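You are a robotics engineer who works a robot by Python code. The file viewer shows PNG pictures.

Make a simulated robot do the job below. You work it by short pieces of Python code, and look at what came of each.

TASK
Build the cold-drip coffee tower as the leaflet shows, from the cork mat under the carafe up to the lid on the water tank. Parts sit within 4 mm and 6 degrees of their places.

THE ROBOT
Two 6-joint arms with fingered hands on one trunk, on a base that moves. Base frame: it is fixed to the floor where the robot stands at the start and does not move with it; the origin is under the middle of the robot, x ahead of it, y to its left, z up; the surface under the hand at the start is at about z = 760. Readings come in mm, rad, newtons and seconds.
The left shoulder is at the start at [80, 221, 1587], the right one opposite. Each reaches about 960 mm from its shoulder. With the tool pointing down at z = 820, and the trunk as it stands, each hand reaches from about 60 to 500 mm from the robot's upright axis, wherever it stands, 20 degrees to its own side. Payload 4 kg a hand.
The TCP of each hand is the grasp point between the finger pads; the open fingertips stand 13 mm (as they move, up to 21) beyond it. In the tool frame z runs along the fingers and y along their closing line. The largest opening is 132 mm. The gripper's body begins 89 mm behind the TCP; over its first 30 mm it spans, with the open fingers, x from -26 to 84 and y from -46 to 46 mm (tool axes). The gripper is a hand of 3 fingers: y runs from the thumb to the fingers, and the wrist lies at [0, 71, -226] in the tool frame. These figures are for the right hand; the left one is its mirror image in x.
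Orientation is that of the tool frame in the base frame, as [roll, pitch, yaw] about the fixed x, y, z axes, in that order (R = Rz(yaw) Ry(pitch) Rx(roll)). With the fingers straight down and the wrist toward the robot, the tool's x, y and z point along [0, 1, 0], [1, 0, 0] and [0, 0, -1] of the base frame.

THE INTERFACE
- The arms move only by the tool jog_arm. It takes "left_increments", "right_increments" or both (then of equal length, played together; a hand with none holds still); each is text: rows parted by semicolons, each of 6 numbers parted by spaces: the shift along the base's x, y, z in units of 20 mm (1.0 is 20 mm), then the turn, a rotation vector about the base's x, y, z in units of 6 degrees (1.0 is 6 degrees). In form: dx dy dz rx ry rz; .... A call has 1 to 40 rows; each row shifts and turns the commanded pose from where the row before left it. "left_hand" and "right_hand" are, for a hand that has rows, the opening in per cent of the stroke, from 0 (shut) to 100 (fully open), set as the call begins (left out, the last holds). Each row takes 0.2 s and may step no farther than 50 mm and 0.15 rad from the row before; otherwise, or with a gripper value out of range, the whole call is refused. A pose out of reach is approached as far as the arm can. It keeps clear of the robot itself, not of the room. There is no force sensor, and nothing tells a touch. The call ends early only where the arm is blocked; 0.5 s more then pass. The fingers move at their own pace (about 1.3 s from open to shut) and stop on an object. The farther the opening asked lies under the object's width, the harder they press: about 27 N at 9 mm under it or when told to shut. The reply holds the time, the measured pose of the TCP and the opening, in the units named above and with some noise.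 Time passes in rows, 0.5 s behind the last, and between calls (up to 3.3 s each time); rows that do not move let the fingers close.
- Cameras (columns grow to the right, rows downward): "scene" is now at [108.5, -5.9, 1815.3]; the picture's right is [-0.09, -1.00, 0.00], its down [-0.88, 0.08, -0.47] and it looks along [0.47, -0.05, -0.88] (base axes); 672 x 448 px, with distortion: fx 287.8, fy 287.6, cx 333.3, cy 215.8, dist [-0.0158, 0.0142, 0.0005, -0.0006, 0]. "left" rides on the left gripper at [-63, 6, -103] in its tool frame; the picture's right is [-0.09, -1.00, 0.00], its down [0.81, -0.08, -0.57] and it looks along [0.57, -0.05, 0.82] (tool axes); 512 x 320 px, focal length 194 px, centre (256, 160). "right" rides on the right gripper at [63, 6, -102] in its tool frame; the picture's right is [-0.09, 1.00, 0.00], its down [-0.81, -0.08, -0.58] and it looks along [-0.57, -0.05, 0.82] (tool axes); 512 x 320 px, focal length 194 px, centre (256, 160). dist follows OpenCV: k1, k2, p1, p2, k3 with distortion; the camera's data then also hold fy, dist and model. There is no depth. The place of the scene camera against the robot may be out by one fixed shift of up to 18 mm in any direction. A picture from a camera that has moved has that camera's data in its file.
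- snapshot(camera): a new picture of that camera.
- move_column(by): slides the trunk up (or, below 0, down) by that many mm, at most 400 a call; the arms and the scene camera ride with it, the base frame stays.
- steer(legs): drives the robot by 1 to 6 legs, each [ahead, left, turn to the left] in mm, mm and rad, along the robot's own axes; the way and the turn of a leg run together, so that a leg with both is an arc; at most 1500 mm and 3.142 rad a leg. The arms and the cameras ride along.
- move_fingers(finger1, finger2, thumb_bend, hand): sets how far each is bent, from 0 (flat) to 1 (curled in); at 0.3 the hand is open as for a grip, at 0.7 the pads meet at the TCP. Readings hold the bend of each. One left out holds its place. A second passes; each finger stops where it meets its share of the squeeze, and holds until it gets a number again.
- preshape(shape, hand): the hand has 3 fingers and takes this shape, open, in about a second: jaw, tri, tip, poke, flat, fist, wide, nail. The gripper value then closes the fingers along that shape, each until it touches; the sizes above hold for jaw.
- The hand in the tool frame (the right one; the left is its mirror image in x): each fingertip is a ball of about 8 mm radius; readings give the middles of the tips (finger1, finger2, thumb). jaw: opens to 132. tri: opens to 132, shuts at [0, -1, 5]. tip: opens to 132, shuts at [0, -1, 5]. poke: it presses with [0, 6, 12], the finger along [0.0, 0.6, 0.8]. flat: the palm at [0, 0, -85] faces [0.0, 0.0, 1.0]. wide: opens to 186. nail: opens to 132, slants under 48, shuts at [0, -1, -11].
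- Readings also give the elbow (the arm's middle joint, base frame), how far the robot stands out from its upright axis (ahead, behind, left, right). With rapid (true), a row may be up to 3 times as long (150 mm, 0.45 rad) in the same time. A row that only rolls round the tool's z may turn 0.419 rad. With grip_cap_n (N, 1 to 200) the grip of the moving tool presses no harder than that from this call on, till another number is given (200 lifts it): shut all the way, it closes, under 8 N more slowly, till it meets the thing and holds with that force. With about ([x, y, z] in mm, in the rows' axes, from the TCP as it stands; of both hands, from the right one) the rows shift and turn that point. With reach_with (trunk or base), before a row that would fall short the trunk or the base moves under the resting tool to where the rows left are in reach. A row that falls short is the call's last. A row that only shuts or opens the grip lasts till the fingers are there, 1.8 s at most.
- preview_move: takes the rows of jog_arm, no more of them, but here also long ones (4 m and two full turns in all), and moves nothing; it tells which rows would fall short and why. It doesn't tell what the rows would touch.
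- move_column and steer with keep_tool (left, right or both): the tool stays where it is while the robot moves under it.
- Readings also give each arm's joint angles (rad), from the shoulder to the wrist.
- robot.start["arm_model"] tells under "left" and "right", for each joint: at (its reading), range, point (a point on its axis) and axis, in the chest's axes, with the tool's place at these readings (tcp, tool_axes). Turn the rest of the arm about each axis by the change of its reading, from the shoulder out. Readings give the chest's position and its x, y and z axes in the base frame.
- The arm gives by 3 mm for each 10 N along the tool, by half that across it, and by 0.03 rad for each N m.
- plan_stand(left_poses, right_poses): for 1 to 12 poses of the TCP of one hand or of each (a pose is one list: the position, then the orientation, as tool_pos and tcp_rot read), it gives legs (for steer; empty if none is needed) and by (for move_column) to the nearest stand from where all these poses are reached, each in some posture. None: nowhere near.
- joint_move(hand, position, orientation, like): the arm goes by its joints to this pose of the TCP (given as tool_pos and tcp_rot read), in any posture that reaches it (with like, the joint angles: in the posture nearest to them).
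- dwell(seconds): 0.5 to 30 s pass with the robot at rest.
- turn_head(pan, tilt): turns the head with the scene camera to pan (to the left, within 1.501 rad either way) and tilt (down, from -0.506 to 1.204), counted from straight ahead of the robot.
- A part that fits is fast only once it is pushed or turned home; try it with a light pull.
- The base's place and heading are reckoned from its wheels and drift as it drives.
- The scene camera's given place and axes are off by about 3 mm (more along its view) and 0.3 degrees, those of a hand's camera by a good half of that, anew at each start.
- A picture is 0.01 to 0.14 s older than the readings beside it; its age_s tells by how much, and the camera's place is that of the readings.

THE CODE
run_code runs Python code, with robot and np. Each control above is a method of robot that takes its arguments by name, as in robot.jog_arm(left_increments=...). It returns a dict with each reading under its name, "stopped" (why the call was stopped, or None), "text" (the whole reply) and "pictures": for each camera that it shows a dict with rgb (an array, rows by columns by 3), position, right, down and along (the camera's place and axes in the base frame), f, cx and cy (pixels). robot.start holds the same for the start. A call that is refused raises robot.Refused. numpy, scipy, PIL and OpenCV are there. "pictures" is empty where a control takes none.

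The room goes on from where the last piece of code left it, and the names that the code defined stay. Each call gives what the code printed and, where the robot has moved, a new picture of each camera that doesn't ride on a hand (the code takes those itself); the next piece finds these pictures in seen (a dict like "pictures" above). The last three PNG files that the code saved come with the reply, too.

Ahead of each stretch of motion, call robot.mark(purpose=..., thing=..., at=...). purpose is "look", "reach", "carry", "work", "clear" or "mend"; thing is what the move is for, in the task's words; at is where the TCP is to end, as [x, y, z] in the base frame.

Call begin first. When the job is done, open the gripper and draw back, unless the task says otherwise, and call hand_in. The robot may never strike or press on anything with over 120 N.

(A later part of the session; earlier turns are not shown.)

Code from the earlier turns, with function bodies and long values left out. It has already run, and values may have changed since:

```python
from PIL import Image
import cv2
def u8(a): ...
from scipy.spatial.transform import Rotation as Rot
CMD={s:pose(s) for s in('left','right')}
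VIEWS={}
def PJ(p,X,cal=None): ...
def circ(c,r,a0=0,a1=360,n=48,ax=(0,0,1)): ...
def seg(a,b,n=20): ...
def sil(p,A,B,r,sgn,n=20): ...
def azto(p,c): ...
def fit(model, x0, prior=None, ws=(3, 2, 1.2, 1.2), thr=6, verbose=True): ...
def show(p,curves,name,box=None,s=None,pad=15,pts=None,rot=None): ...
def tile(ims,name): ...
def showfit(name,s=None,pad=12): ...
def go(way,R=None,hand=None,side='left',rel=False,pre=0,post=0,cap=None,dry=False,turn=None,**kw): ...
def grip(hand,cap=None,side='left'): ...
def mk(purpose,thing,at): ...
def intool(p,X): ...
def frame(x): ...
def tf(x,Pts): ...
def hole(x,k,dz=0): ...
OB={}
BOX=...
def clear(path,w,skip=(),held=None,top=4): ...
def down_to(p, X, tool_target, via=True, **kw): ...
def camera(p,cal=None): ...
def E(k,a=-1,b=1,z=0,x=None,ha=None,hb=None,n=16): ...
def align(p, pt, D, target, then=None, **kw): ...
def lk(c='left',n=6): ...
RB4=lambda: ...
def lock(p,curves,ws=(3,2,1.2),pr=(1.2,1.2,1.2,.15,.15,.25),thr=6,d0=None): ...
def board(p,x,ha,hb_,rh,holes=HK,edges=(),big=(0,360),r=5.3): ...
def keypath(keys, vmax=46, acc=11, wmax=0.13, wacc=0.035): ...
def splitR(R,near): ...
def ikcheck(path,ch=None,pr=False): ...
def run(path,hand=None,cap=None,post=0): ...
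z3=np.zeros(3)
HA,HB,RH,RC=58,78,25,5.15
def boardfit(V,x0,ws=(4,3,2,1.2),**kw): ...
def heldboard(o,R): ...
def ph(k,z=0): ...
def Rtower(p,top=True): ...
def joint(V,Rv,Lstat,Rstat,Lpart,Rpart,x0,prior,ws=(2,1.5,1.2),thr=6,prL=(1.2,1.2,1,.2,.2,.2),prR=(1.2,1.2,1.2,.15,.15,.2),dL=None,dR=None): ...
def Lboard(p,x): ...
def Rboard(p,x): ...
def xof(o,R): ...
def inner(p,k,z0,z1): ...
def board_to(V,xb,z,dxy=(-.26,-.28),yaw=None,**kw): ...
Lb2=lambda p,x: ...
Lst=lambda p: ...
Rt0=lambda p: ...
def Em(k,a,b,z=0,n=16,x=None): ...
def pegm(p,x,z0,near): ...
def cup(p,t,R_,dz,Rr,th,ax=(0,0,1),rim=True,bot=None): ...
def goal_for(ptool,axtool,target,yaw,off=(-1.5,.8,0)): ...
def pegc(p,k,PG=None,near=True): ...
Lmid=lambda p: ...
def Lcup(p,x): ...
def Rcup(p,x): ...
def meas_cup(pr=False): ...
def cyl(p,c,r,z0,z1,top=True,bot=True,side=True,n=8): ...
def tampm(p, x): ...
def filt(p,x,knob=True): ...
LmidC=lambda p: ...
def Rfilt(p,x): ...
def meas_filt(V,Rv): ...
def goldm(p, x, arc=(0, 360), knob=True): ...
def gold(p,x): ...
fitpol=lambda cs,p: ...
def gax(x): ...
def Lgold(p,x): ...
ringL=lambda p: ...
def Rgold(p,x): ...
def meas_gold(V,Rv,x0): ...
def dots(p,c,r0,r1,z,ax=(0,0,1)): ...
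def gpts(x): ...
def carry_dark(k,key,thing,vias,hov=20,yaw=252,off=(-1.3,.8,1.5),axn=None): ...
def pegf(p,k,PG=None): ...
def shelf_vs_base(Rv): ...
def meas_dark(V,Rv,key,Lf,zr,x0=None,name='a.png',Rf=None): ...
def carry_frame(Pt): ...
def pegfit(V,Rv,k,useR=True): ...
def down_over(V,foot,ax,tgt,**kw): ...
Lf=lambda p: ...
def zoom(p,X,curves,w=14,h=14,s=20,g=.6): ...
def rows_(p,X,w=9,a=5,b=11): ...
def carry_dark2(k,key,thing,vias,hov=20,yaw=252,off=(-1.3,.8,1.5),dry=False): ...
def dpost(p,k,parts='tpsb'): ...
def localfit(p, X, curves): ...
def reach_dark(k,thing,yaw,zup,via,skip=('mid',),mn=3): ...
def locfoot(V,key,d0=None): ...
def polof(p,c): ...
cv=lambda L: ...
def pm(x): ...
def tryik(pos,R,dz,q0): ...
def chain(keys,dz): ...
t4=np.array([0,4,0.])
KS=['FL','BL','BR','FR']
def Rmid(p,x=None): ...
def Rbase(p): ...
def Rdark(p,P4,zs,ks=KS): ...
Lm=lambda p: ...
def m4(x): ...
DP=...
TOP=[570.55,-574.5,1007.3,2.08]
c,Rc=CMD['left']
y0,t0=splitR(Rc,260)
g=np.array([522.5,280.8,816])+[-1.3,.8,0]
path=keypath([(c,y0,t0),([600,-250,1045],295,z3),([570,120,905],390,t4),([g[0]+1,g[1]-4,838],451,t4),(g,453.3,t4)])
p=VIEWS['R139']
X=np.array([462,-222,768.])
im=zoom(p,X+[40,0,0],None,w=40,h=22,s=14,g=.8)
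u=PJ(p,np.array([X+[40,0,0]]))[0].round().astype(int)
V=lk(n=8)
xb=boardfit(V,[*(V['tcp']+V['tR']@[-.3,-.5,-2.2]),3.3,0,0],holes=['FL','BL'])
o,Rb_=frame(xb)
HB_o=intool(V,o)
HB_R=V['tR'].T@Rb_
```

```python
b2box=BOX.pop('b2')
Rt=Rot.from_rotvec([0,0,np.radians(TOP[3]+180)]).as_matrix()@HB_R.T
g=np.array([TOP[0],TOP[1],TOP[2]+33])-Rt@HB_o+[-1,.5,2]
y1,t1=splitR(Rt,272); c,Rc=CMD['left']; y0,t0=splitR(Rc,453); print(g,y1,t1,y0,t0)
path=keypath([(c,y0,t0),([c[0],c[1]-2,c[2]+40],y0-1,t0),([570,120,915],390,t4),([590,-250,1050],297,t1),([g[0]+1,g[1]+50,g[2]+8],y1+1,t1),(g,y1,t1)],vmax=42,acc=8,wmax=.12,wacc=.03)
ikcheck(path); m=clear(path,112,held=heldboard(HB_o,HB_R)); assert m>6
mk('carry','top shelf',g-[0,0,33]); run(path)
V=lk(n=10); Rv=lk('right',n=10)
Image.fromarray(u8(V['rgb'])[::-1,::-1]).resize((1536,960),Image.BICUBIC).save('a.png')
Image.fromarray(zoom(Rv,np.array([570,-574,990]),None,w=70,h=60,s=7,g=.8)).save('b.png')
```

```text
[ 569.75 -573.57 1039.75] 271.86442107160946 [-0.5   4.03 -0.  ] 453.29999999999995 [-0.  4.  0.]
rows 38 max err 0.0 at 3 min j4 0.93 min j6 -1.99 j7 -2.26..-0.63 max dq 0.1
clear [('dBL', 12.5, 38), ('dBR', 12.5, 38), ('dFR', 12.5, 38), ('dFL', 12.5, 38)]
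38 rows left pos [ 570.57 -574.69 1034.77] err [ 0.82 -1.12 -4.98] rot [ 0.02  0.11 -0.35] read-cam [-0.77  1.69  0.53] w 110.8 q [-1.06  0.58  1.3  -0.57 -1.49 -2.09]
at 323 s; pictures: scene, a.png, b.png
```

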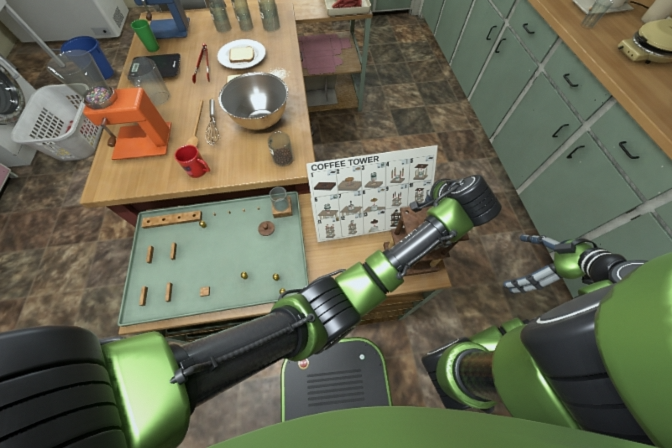

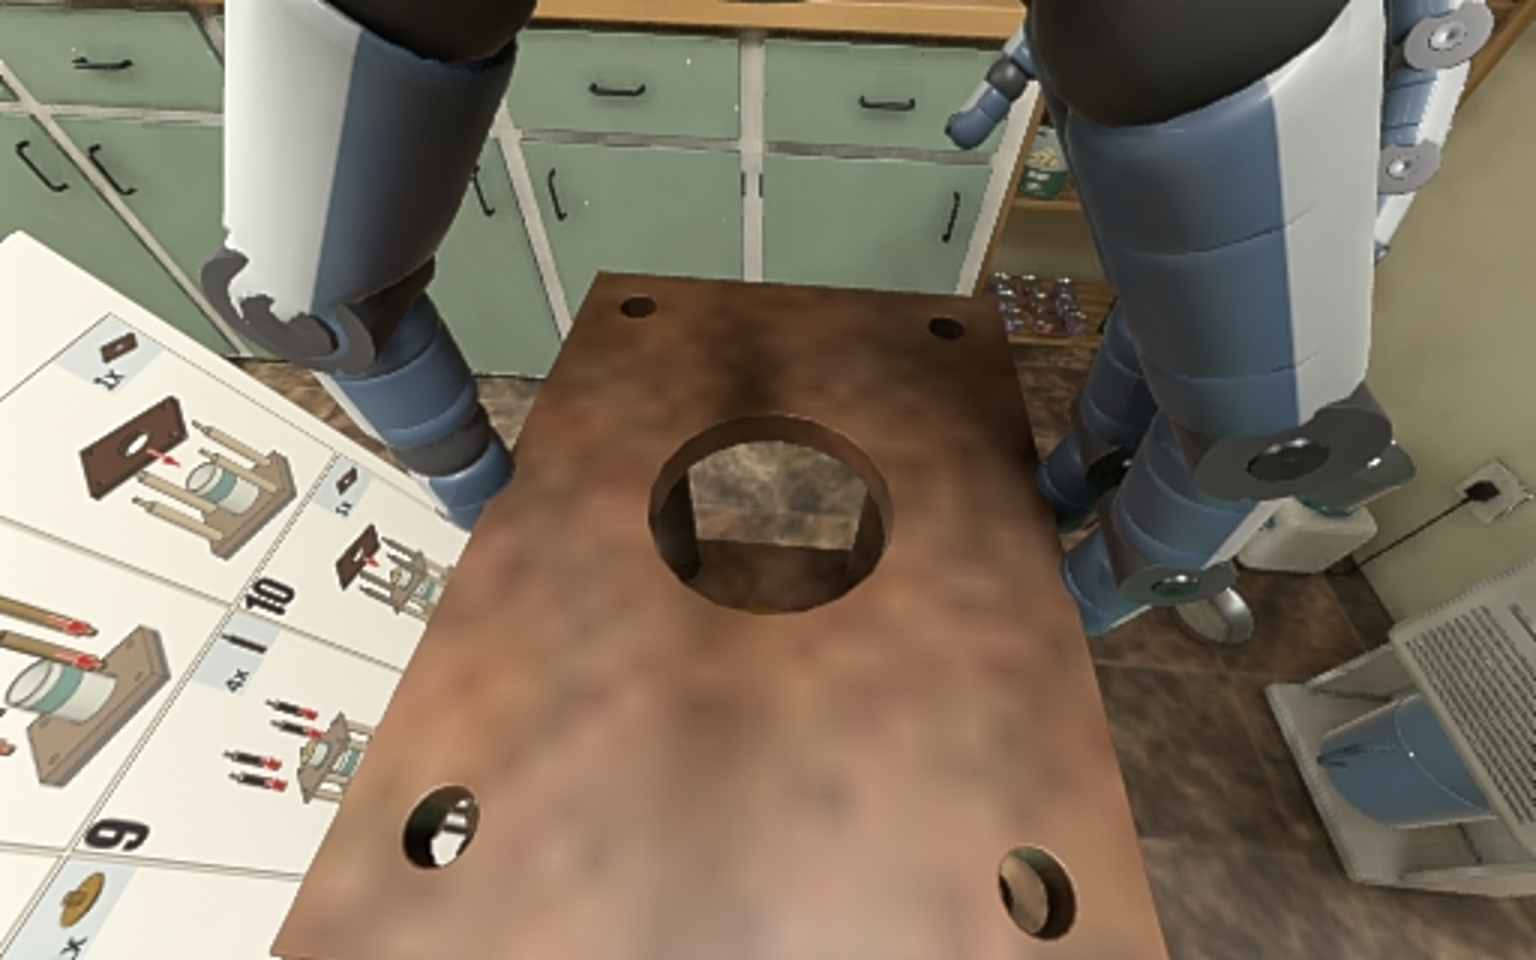

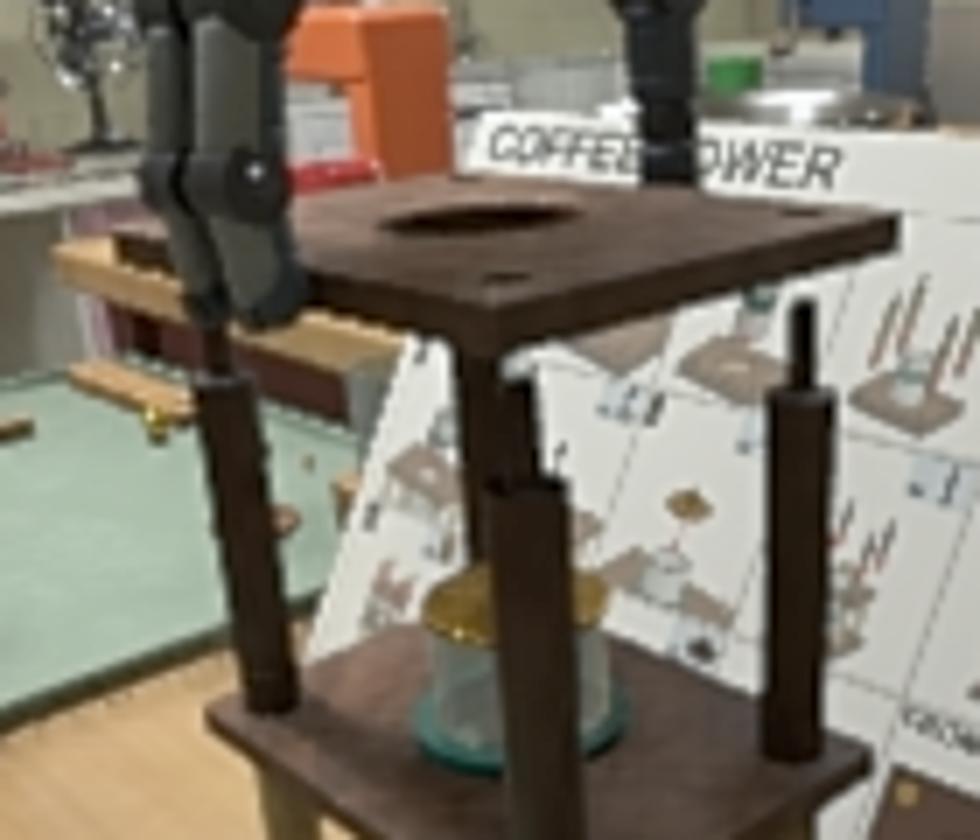

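```python
def Rstat(p):
    out=Rmid(p)+Rbase(p)
    for k,lo in(('FL',-80),('BR',-70),('FR',-35)):
        c=DP[k]; out+=[sil(p,c+[0,0,lo],c+[0,0,-3],9,s_,10) for s_ in(-1,1)]
    c=DP['BR']; out+=[sil(p,c+[0,0,5],c+[0,0,16],4,s_,5) for s_ in(-1,1)]
    return out
def inhole(p,pts,xb,m=2.0):
    o=np.array(p['position']); ok=np.ones(len(pts),bool)
    for z in(xb[2],xb[2]-10):
        q=o+(pts-o)*((z-o[2])/(pts[:,2]-o[2]))[:,None]; ok&=np.hypot(q[:,0]-xb[0],q[:,1]-xb[1])<RH-m
    return ok
def Lstat_for(V,xb):
    cand=[Em('R',-.5,.5,n=16)]
    for k in('BR','FR'): cand+=[sil(V,DP[k]+[0,0,-95],DP[k]+[0,0,-5],9,s_,30) for s_ in(-1,1)]+[circ(DP[k]-[0,0,96.8],9,azto(V,DP[k])-80,azto(V,DP[k])+80,10)]
    out=[c[inhole(V,c,xb)] for c in cand]; return [c for c in out if len(c)>2]
def Rb2(p,x):
    e=lambda k,a,b,z=0,n=12:E(k,a,b,z=z,x=x,ha=HA,hb=HB,n=n)
    return [e('R',-.8,.9,-10,20),e('R',-.9,.9),e('F',-.9,-.4,-10,8),e('B',-.95,-.3),e('B',.3,.9),e('L',0,.9),tf(x,seg([HA,-HB,-2],[HA,-HB,-8],5)),tf(x,seg([-HA,HB,-2],[-HA,HB,-8],5)),tf(x,circ([0,0,0],RH,n=24))]
def meas_top(V,Rv,extra=lambda p:[]):
    lock(Rv,Rstat(Rv),ws=(2,1.5,1.2),pr=(1,1,1,.08,.08,.1))
    o=V['tcp']+V['tR']@HB_o; x0=fit(lambda x:[(V,c) for c in Lboard(V,x)],[*o,2.1,0,0],ws=(4,3,2,1.2))
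    Ls=Lstat_for(V,x0)
    xb=joint(V,Rv,lambda p:Ls+extra(p),Rstat,Lboard,Rb2,x0,[3,3,3,1,1,1],ws=(2.5,1.5,1.2),prL=(1.5,1.5,1.5,.2,.2,.25),prR=(1,1,1,.08,.08,.1),dR=Rv['dp'])
    print('L only',x0-np.r_[TOP,0,0]); print('joint ',xb-np.r_[TOP,0,0]); print(V['dp'],Rv['dp'])
    tips=[circ(DP[k]+[0,0,22],3,n=10) for k in('FL','BL')]+[circ(DP[k]+[0,0,20],4,n=14) for k in('FL','BL')]
    tile([show(V,Ls+Lboard(V,xb)+tips,None,s=3),show(Rv,Rb2(Rv,xb)+Rstat(Rv),None,s=4)],'a.png')
    tile([zoom(V,tf(xb,np.array([[sx*42,62,-5.]]))[0],tips,w=20,h=22,s=12,g=.7) for sx in(1,-1)]+[zoom(V,xb[:3]-[0,0,5],Ls,w=42,h=33,s=8,g=.6)],'b.png')
    return xb
xb=meas_top(V,Rv)
```

```text
fit [-1.54  0.74  0.71  0.06 -0.03 -0.02] n 154 of 166 med px 0.19
fit [ 570.62 -575.04 1037.19    1.71   -0.7    -0.01] n 209 of 212 med px 0.2
fit [  -0.28    0.63    2.71    0.09    0.31   -0.19   -1.73    0.74    0.13    0.12   -0.07   -0.04  569.61 -574.27 1039.76    1.52   -0.63    0.32] n 527 of 545 med px 0.2
L only [ 0.07 -0.54 29.89 -0.37 -0.7  -0.01]
joint  [-0.94  0.23 32.46 -0.56 -0.63  0.32]
[-0.28  0.63  2.71  0.09  0.31 -0.19] [-1.73  0.74  0.13  0.12 -0.07 -0.04]
at 323 s; pictures: a.png, b.png
```

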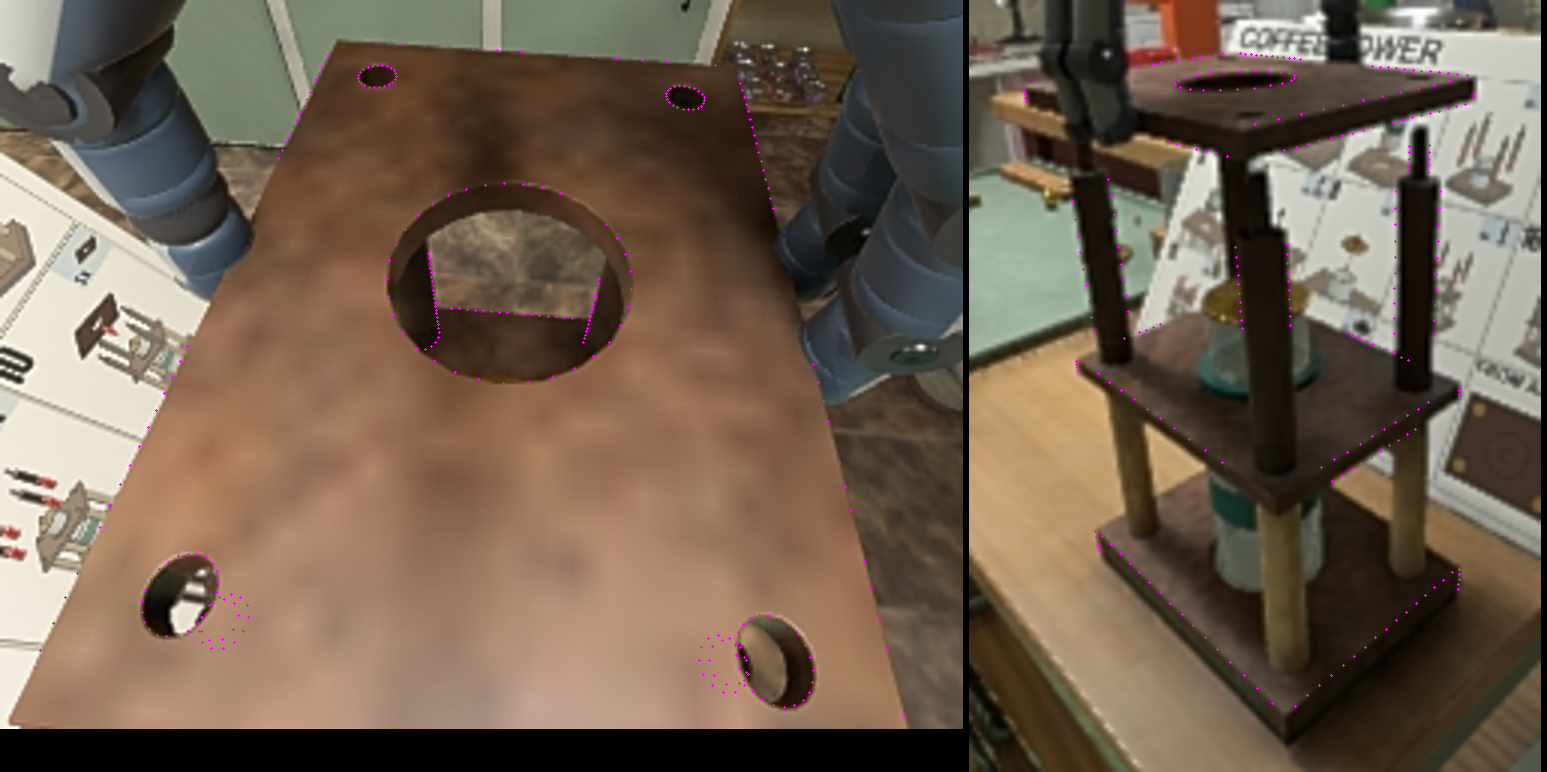

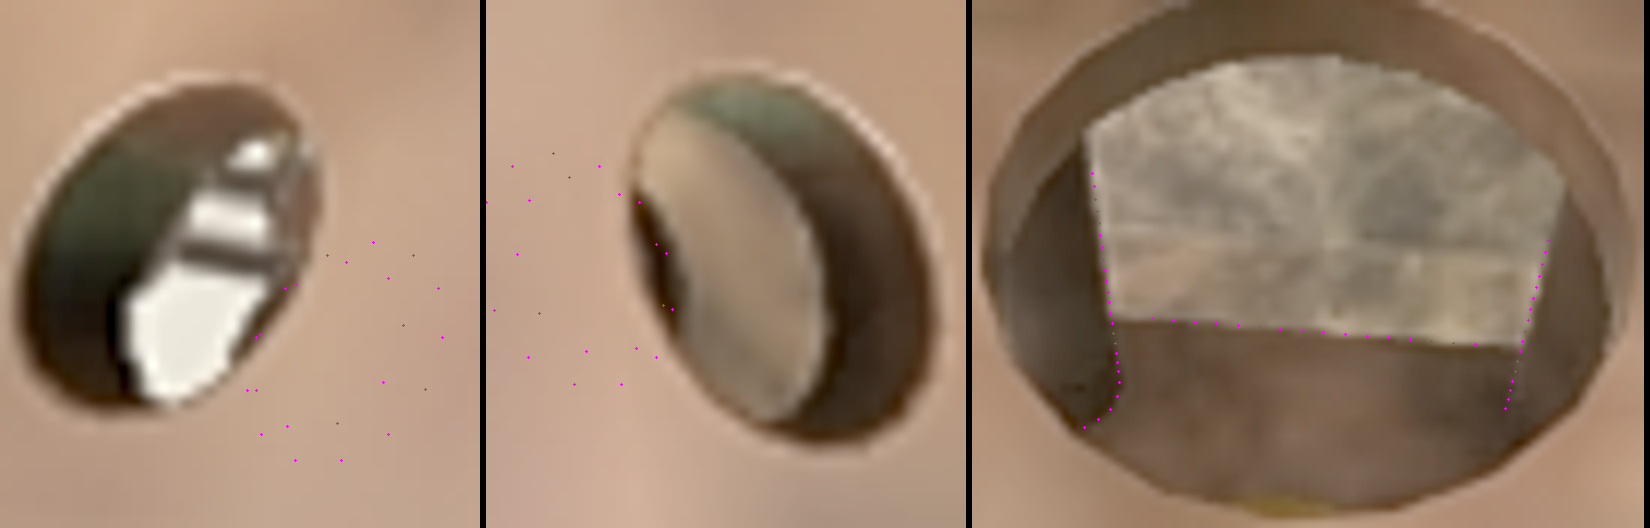

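```python
def top_to(V,xb,z,dxy=(0,0),**kw):
    o,Rb_=frame(xb); D=Rot.from_rotvec([0,0,np.radians(TOP[3])]).as_matrix()@Rb_.T
    align(V,o,D,[TOP[0]+dxy[0],TOP[1]+dxy[1],TOP[2]+z],**kw)
xb2=xb.copy(); xb2[2]-=1; xb2[5]=.2; xb2[0]+=.2
top_to(V,xb2,24.3,vmax=4,acc=3)
V=lk(n=10); Rv=lk('right',n=10); xb=meas_top(V,Rv)
```

```text
shift [ 0.75 -0.22 -7.15] turn [ 0.63 -0.2   0.56]
3 rows left pos [ 571.61 -574.41 1028.52] err [ 1.11 -0.61 -4.07] rot [-0.08  0.35 -0.31] read-cam [0.19 1.11 1.68] w 110.8 q [-1.06  0.59  1.28 -0.58 -1.48 -2.08]
fit [-1.27  0.96  0.54  0.07 -0.02 -0.01] n 155 of 166 med px 0.18
fit [ 571.57 -574.73 1030.96    2.28   -0.19   -0.07] n 205 of 212 med px 0.2
fit [  -0.72    1.56    2.98    0.09    0.37   -0.24   -1.61    0.85    0.28    0.11   -0.04   -0.05  569.97 -573.04 1033.79    2.05   -0.1     0.35] n 523 of 545 med px 0.2
L only [ 1.02 -0.23 23.66  0.2  -0.19 -0.07]
joint  [-0.58  1.46 26.49 -0.03 -0.1   0.35]
[-0.72  1.56  2.98  0.09  0.37 -0.24] [-1.61  0.85  0.28  0.11 -0.04 -0.05]
at 324 s; pictures: scene, a.png, b.png
```

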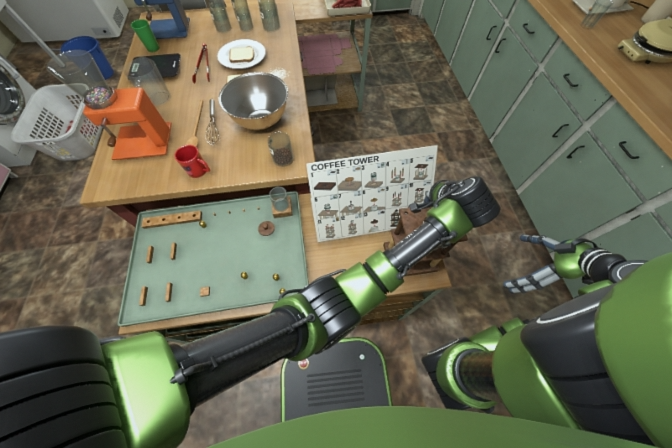

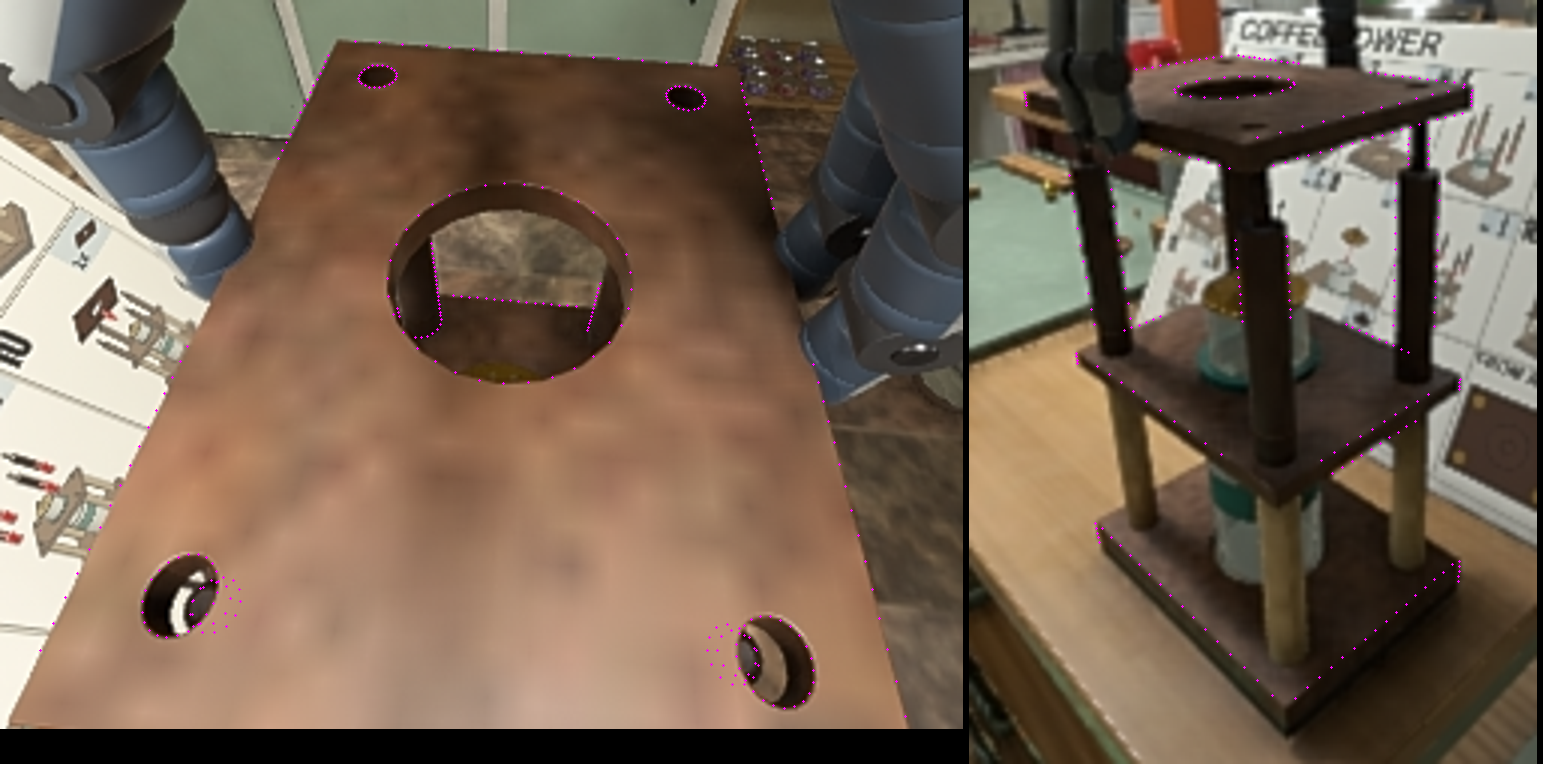

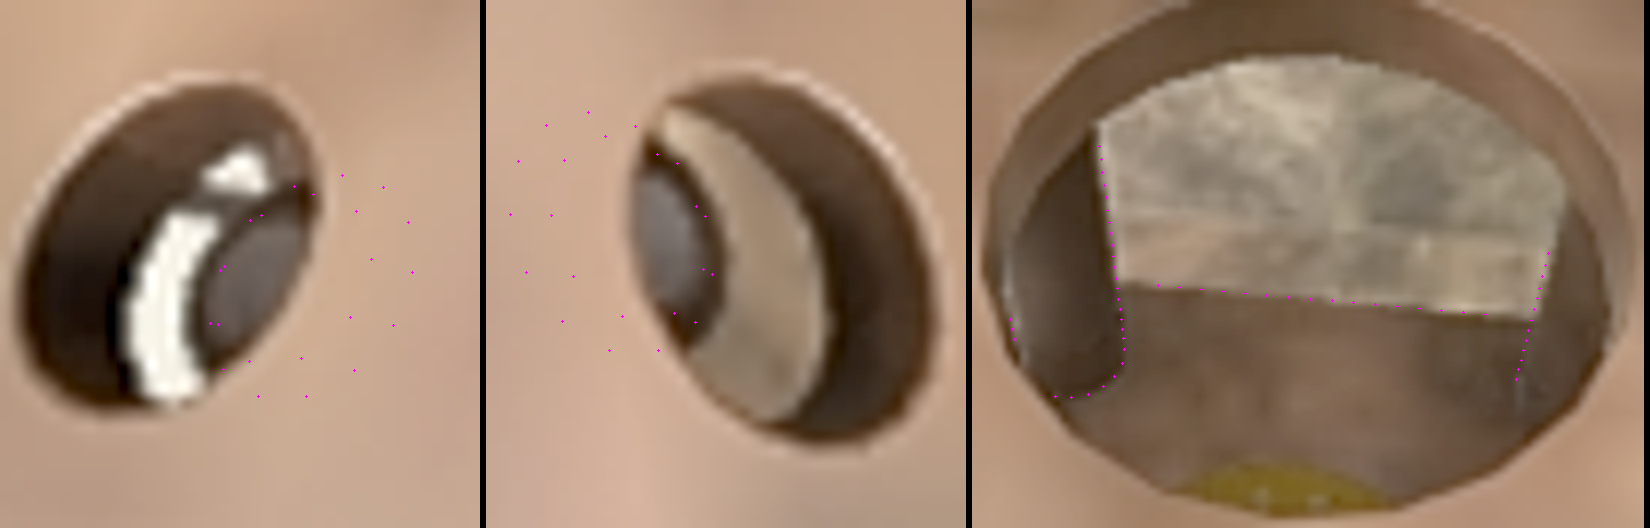

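```python
def tiparcs(x,r=4,dz=20.5):
    # x: shift of the pair (dx,dy,dz, ddy)
    a=DP['BL']+[x[0],x[1]+x[3],dz+x[2]]; b=DP['FL']+[x[0],x[1]-x[3],dz+x[2]]
    return [(V,circ(a,r,-75,45,24)),(V,circ(b,r,-225,-120,24))]
for r_ in(4,):
    x=fit(lambda x:tiparcs(x,r_),[0,.3,1.2,0],prior=[3,3,3,1.5],ws=(2,1.2,.8),thr=10)
    cs=[m[1] for m in tiparcs(x,r_)]
    for k,s_ in(('BL',1),('FL',-1)): print(k,'tip - hole',DP[k][:2]+[x[0],x[1]+s_*x[3]]-hole(xb,k)[:2],'gap',hole(xb,k)[2]-10-(DP[k][2]+22+x[2]))
tile([zoom(V,tf(xb,np.array([[sx*42,62,-5.]]))[0],cs+[tf(xb,circ([sx*42,62,-10],RC,n=30))],w=20,h=22,s=14,g=.7) for sx in(1,-1)],'b.png')
print(RC,[ (k,(DP[k][:2]-hole(xb,k)[:2]).round(2)) for k in KS])
```

```text
fit [0.18 0.4  1.54 0.04] n 47 of 48 med px 0.1
BL tip - hole [1.36 0.01] gap 2.5976214221518603
FL tip - hole [ 0.25 -1.26] gap 3.1122908843892674
5.15 [('FL', array([ 0.07, -1.62])), ('BL', array([ 1.17, -0.42])), ('BR', array([ 0.84, -2.3 ])), ('FR', array([ 0.14, -1.8 ]))]
at 324 s; pictures: b.png
```

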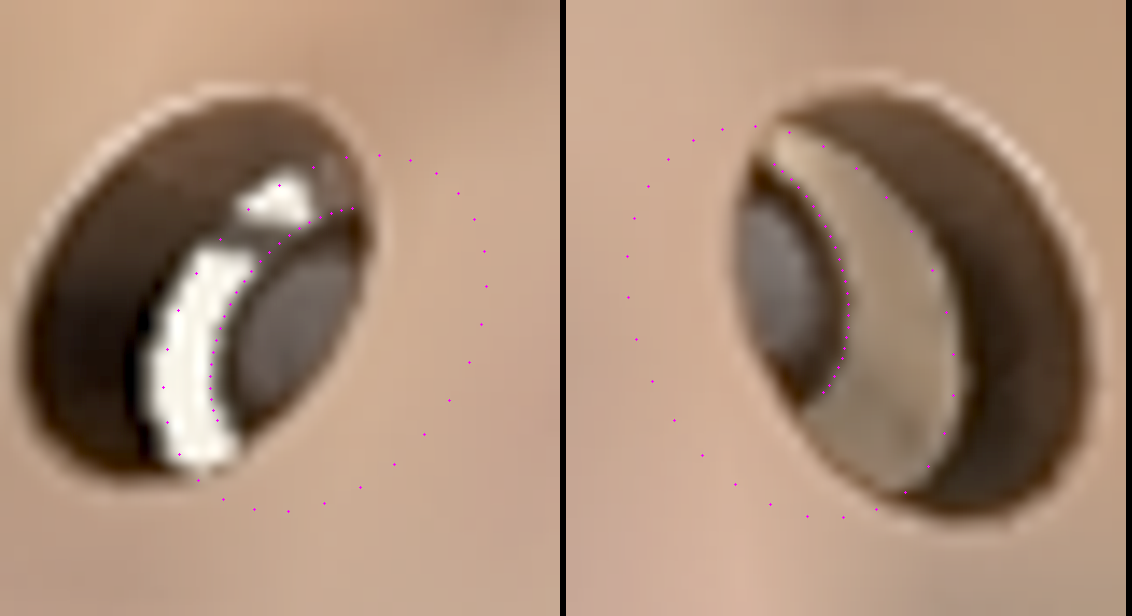

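```python
c=CMD['left'][0]; dx,dy=.65,-1.0
go([c+[dx,dy,-.8],c+[dx,dy,-9]],rel=True,vmax=2.2,acc=1.5,blend=.4)
V=lk(n=10); Rv=lk('right',n=10); xb=meas_top(V,Rv)
```

```text
6 rows left pos [ 571.11 -576.24 1020.55] err [-0.04 -1.45 -3.05] rot [-0.1   0.33 -0.35] read-cam [0.29 1.84 0.65] w 110.8 q [-1.06  0.59  1.25 -0.58 -1.46 -2.06]
fit [-1.43  0.72  0.53  0.09 -0.02 -0.02] n 150 of 166 med px 0.18
fit [ 571.08 -576.58 1022.99    2.28   -0.17   -0.13] n 209 of 212 med px 0.2
fit [   1.2     2.48    1.99    0.09    0.46   -0.19   -1.78    0.72    0.1     0.13   -0.07   -0.05  571.28 -573.97 1024.83    2.09   -0.09    0.34] n 515 of 540 med px 0.2
L only [ 0.53 -2.08 15.69  0.2  -0.17 -0.13]
joint  [ 0.73  0.53 17.53  0.01 -0.09  0.34]
[ 1.2   2.48  1.99  0.09  0.46 -0.19] [-1.78  0.72  0.1   0.13 -0.07 -0.05]
at 326 s; pictures: scene, a.png, b.png
```

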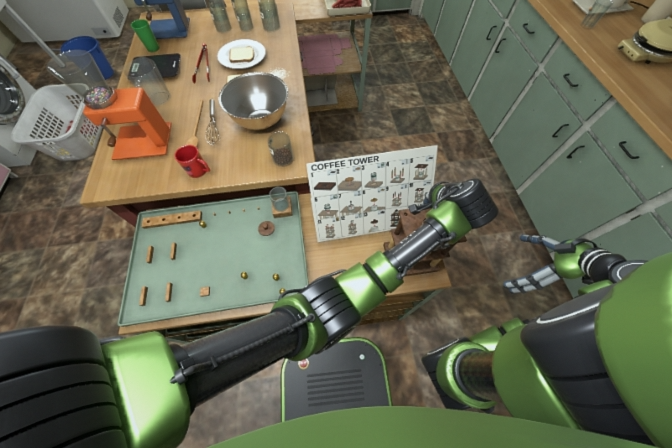

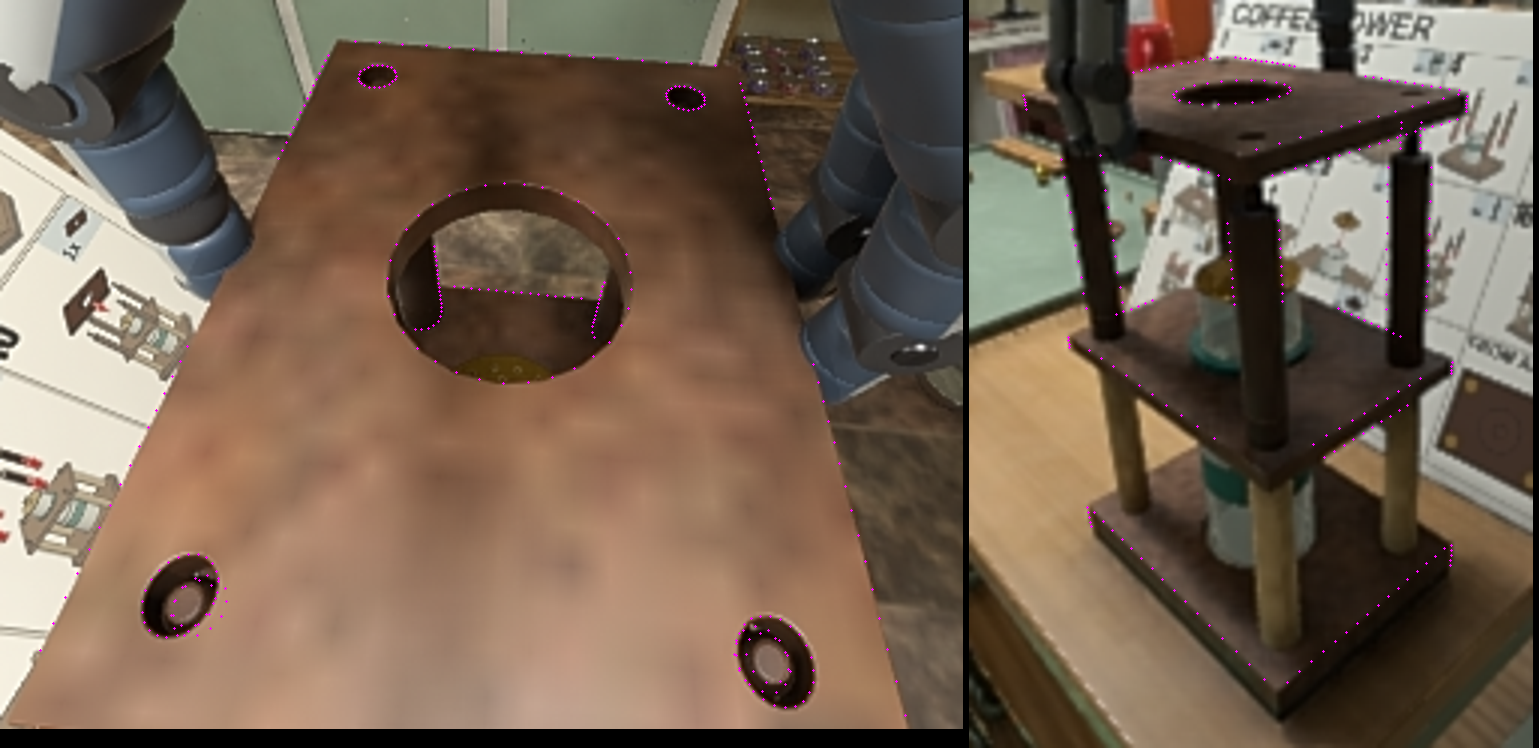

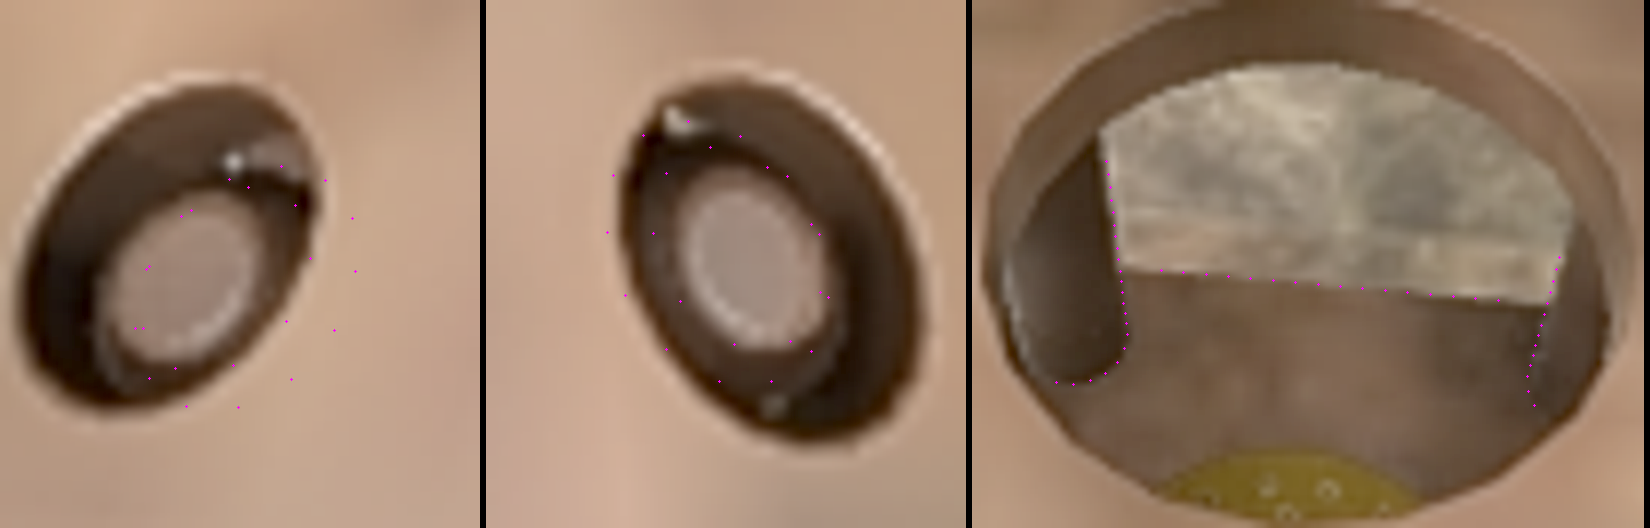

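```python
c=CMD['left'][0]
go([c+[-.2,0,-17.8]],rel=True,vmax=5,acc=2)
V=lk(n=10); Rv=lk('right',n=10); xb=meas_top(V,Rv)
Image.fromarray(zoom(Rv,np.array([570,-574,990]),None,w=60,h=40,s=9,g=.7)).save('b.png')
```

```text
6 rows left pos [ 571.48 -575.93 1004.89] err [ 0.53 -1.13 -0.91] rot [-0.21  0.33 -0.2 ] read-cam [-0.28  2.33  1.61] w 110.4 q [-1.06  0.58  1.22 -0.58 -1.42 -2.04]
fit [-1.83  0.46  0.92  0.11 -0.1  -0.01] n 148 of 166 med px 0.2
fit [ 571.46 -576.23 1007.74    2.41   -0.1     0.01] n 190 of 212 med px 0.2
fit [   0.27    1.4     1.96    0.21    0.16   -0.49   -1.83    0.35    0.65    0.14   -0.12    0.    570.86 -574.53 1009.43    1.92    0.1     0.19] n 485 of 533 med px 0.2
L only [ 0.91 -1.73  0.44  0.33 -0.1   0.01]
joint  [ 0.31 -0.03  2.13 -0.16  0.1   0.19]
[ 0.27  1.4   1.96  0.21  0.16 -0.49] [-1.83  0.35  0.65  0.14 -0.12  0.  ]
at 327 s; pictures: scene, a.png, b.png
```

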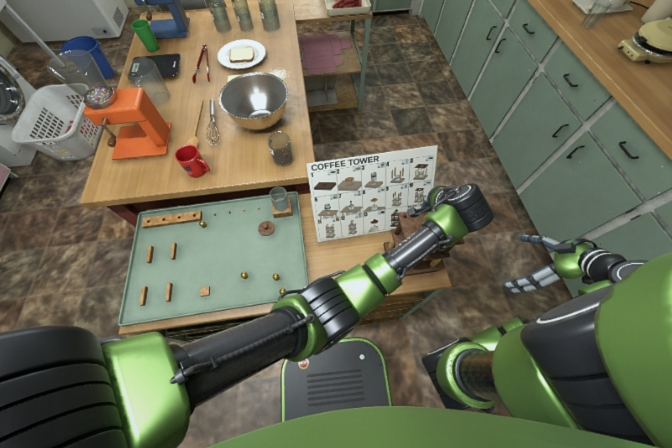

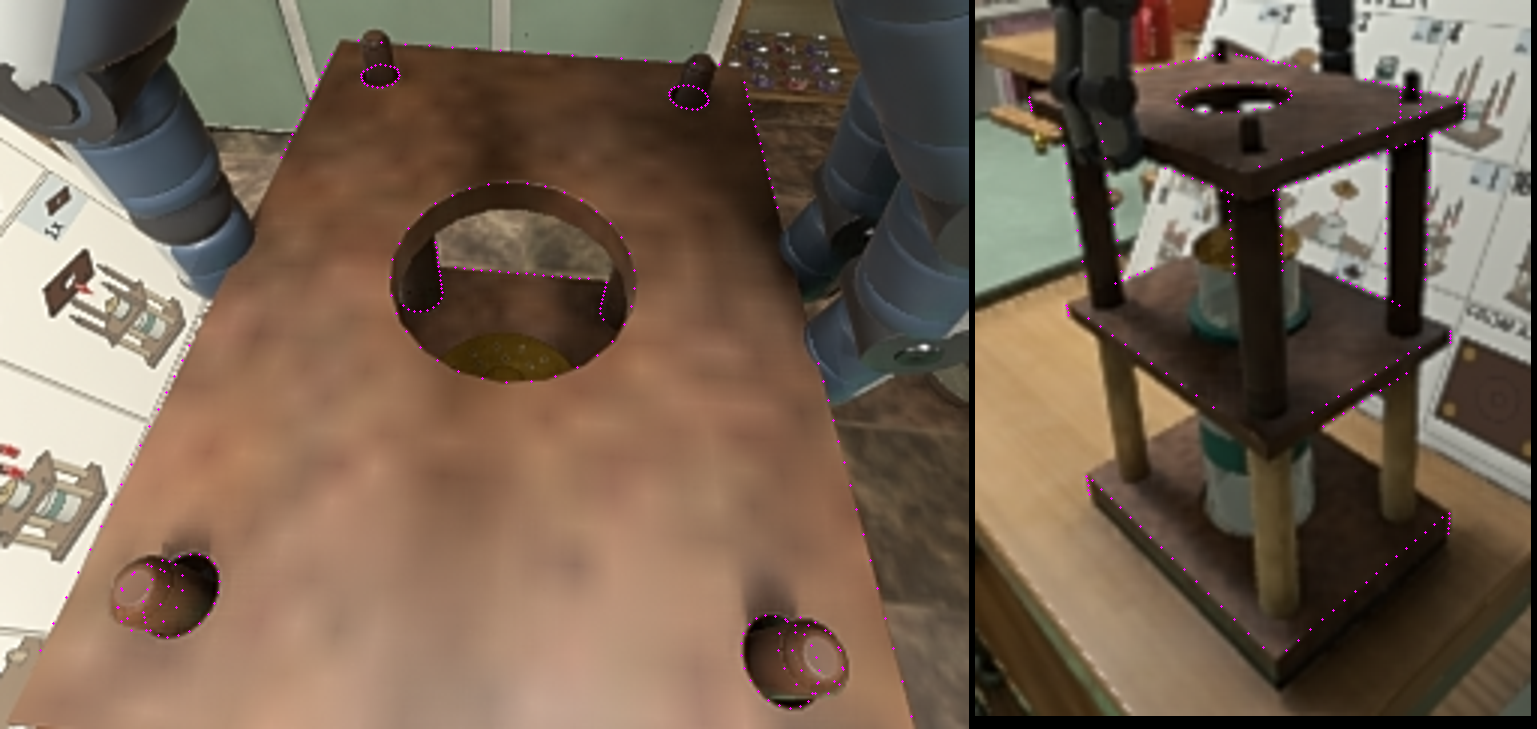

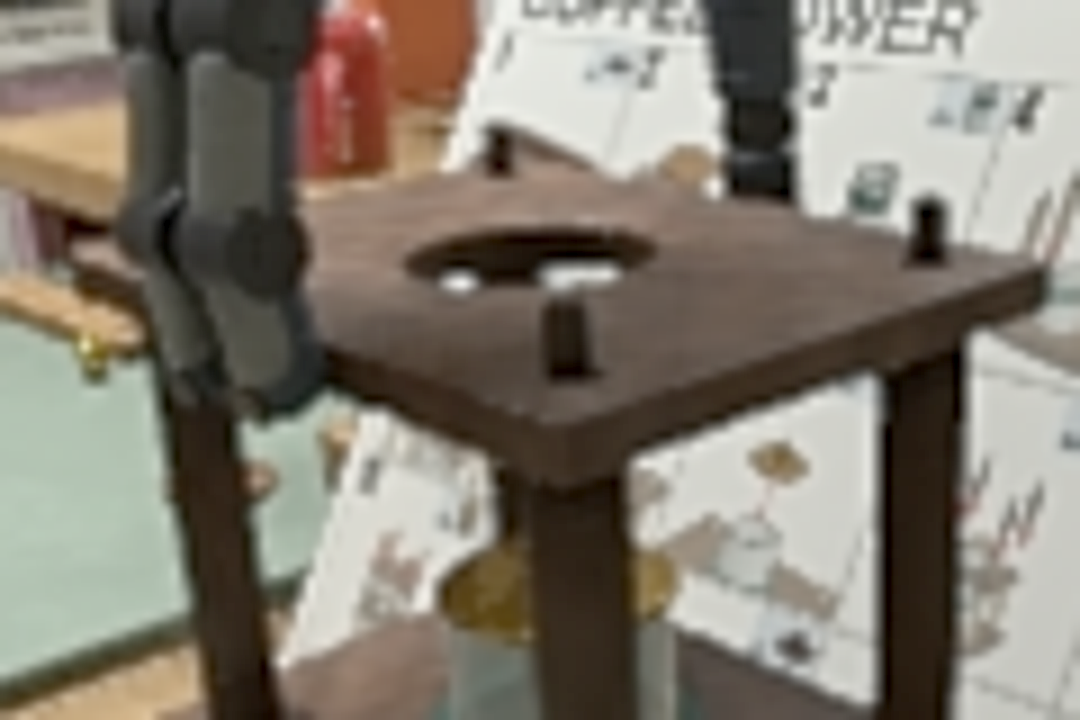

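```python
mk('clear','top shelf',[571,-575,1005]); grip(100)
V=lk(n=10); Rv=lk('right',n=10); Vtop=V; Rtop=Rv
def Lb3(p,x): return [m[1] for m in board(p,x,HA,HB,RH,r=RC,holes=[],edges=[('F',-.9,-.35),('B',-.9,-.4),('F',.2,.95),('B',.3,.95),('R',-.55,.55)])]
x0=fit(lambda x:[(V,c) for c in Lb3(V,x)],[571,-575.5,1008,2.2,0,0],ws=(4,3,2,1.2))
def pegtop(p,c,z0,h=12,far=True):
    # c: xy; cylinder r4 up to h-2, taper to a flat top of r 2.5
    c=np.array([c[0],c[1],z0]); a=azto(p,c)
    return [sil(p,c+[0,0,2.5],c+[0,0,h-2.5],4,s_,8) for s_ in(-1,1)]
def mp(x):
    out=[]
    for i,k in enumerate(KS):
        c=tf(x0,np.array([[*x[2*i:2*i+2],0]]))[0]; out+=[(V,q) for q in pegtop(V,c,c[2],x[8])]
        out+=[(V,circ(c+[0,0,x[8]],x[9],n=16))] if k[1]=='L' else [(V,circ(c+[0,0,x[8]],x[9],azto(V,c)+120,azto(V,c)+240,8))]
    return out
x=fit(mp,[-42,62,42.5,63,42,-63,-42,-62,12,2.5],prior=[1.5]*8+[2,1],ws=(3,2,1.2),thr=4)
cs=[m[1] for m in mp(x)]
tile([zoom(V,tf(x0,np.array([[*x[2*i:2*i+2],6]]))[0],cs,w=w_,h=w_,s=s_,g=.7) for i,(w_,s_) in enumerate([(24,8),(24,8),(12,16),(12,16)])],'a.png')
```

```text
left pos [ 571.4  -575.68 1002.06] err [ 0.45 -0.89 -3.73] rot [ 0.05  0.4  -0.33] read-cam [ 1.3   1.68 -0.46] w 131.4 q [-1.06  0.58  1.21 -0.58 -1.42 -2.04]
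[[-11.9, 73.3, 5.0], [11.5, 73.9, 5.4], [-0.2, -76.1, 4.8]]
fit [ 571.5  -575.99 1008.08    2.27    0.1    -0.02] n 111 of 116 med px 0.13
fit [-42.8   62.12  43.    62.91  42.12 -62.76 -42.21 -61.85  12.     2.62] n 106 of 112 med px 0.19
at 328 s; pictures: scene, a.png
```

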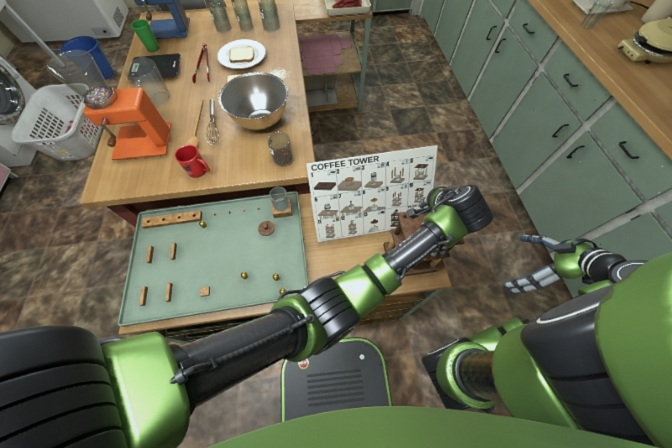

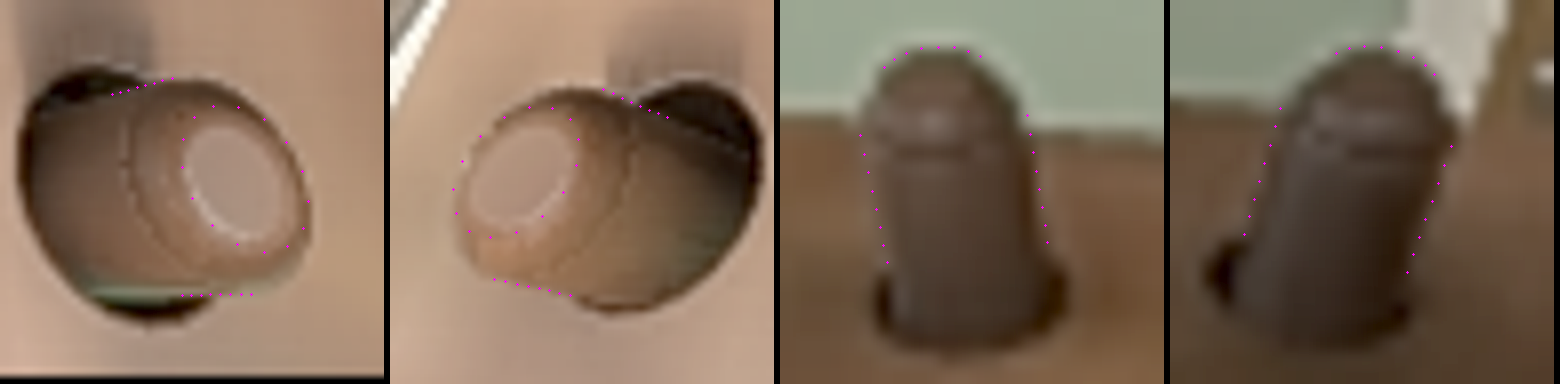

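```python
TOP=[570.9,-574.5,1008.5,2.1]; TPo={'FL':(-42.6,62.1),'BL':(42.9,62.9),'BR':(42.1,-62.8),'FR':(-42.3,-61.9)}
TP={k:tf(TOP,np.array([[*v,0.]]))[0] for k,v in TPo.items()}; print(TP)
BOX['top']=([TOP[0],TOP[1],TOP[2]-5,TOP[3]],[58,78,5])
cands=[]
for k,p in VIEWS.items():
    if p['cam']!='left': continue
    o,Rc_=camera(p,None)
    for cn in('cap1','cap2','cap3','cap4'):
        X=np.array([*OB[cn][0][:2],782.]); d=X-o; u=PJ(p,X)[0]
        if d@Rc_[:,2]>0 and 25<u[0]<487 and 25<u[1]<295: cands.append((np.linalg.norm(d),np.degrees(np.arcsin(-d[2]/np.linalg.norm(d))),k,cn))
cands=[c for c in sorted(cands) if c[1]<62][:21]; print([(int(a),int(b),k,cn) for a,b,k,cn in cands])
ims=[]
for d,el,k,cn in cands:
    im=np.ascontiguousarray(zoom(VIEWS[k],np.array([*OB[cn][0][:2],782.]),None,w=22,h=22,s=5,g=.9)); cv2.putText(im,k+cn,(3,15),0,.5,(255,0,0),1); ims.append(im)
while len(ims)%7: ims.append(ims[0]*0)
Image.fromarray(np.vstack([np.hstack(ims[i:i+7]) for i in range(0,len(ims),7)])).save('a.png')
```

```text
{'FL': array([ 526.05, -514.  , 1008.5 ]), 'BL': array([ 611.47, -510.07, 1008.5 ]), 'BR': array([ 615.27, -635.72, 1008.5 ]), 'FR': array([ 530.9 , -637.91, 1008.5 ])}
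[(171, 50, 'L79', 'cap1'), (186, 47, 'L67', 'cap2'), (187, 54, 'L78', 'cap1'), (189, 54, 'L80', 'cap1'), (190, 43, 'L87', 'cap3'), (205, 31, 'L4', 'cap2'), (205, 31, 'L5', 'cap2'), (207, 53, 'L66', 'cap2'), (208, 47, 'L10', 'cap1'), (223, 39, 'L3', 'cap2'), (229, 56, 'L20', 'cap1'), (243, 53, 'L9', 'cap1'), (254, 32, 'L67', 'cap1'), (258, 60, 'L19', 'cap1'), (260, 47, 'L29', 'cap1'), (271, 38, 'L66', 'cap1'), (290, 51, 'L28', 'cap1'), (300, 39, 'L37', 'cap1'), (324, 44, 'L36', 'cap1'), (339, 24, 'L3', 'cap1'), (354, 52, 'L2', 'cap2')]
at 328 s; pictures: a.png
```

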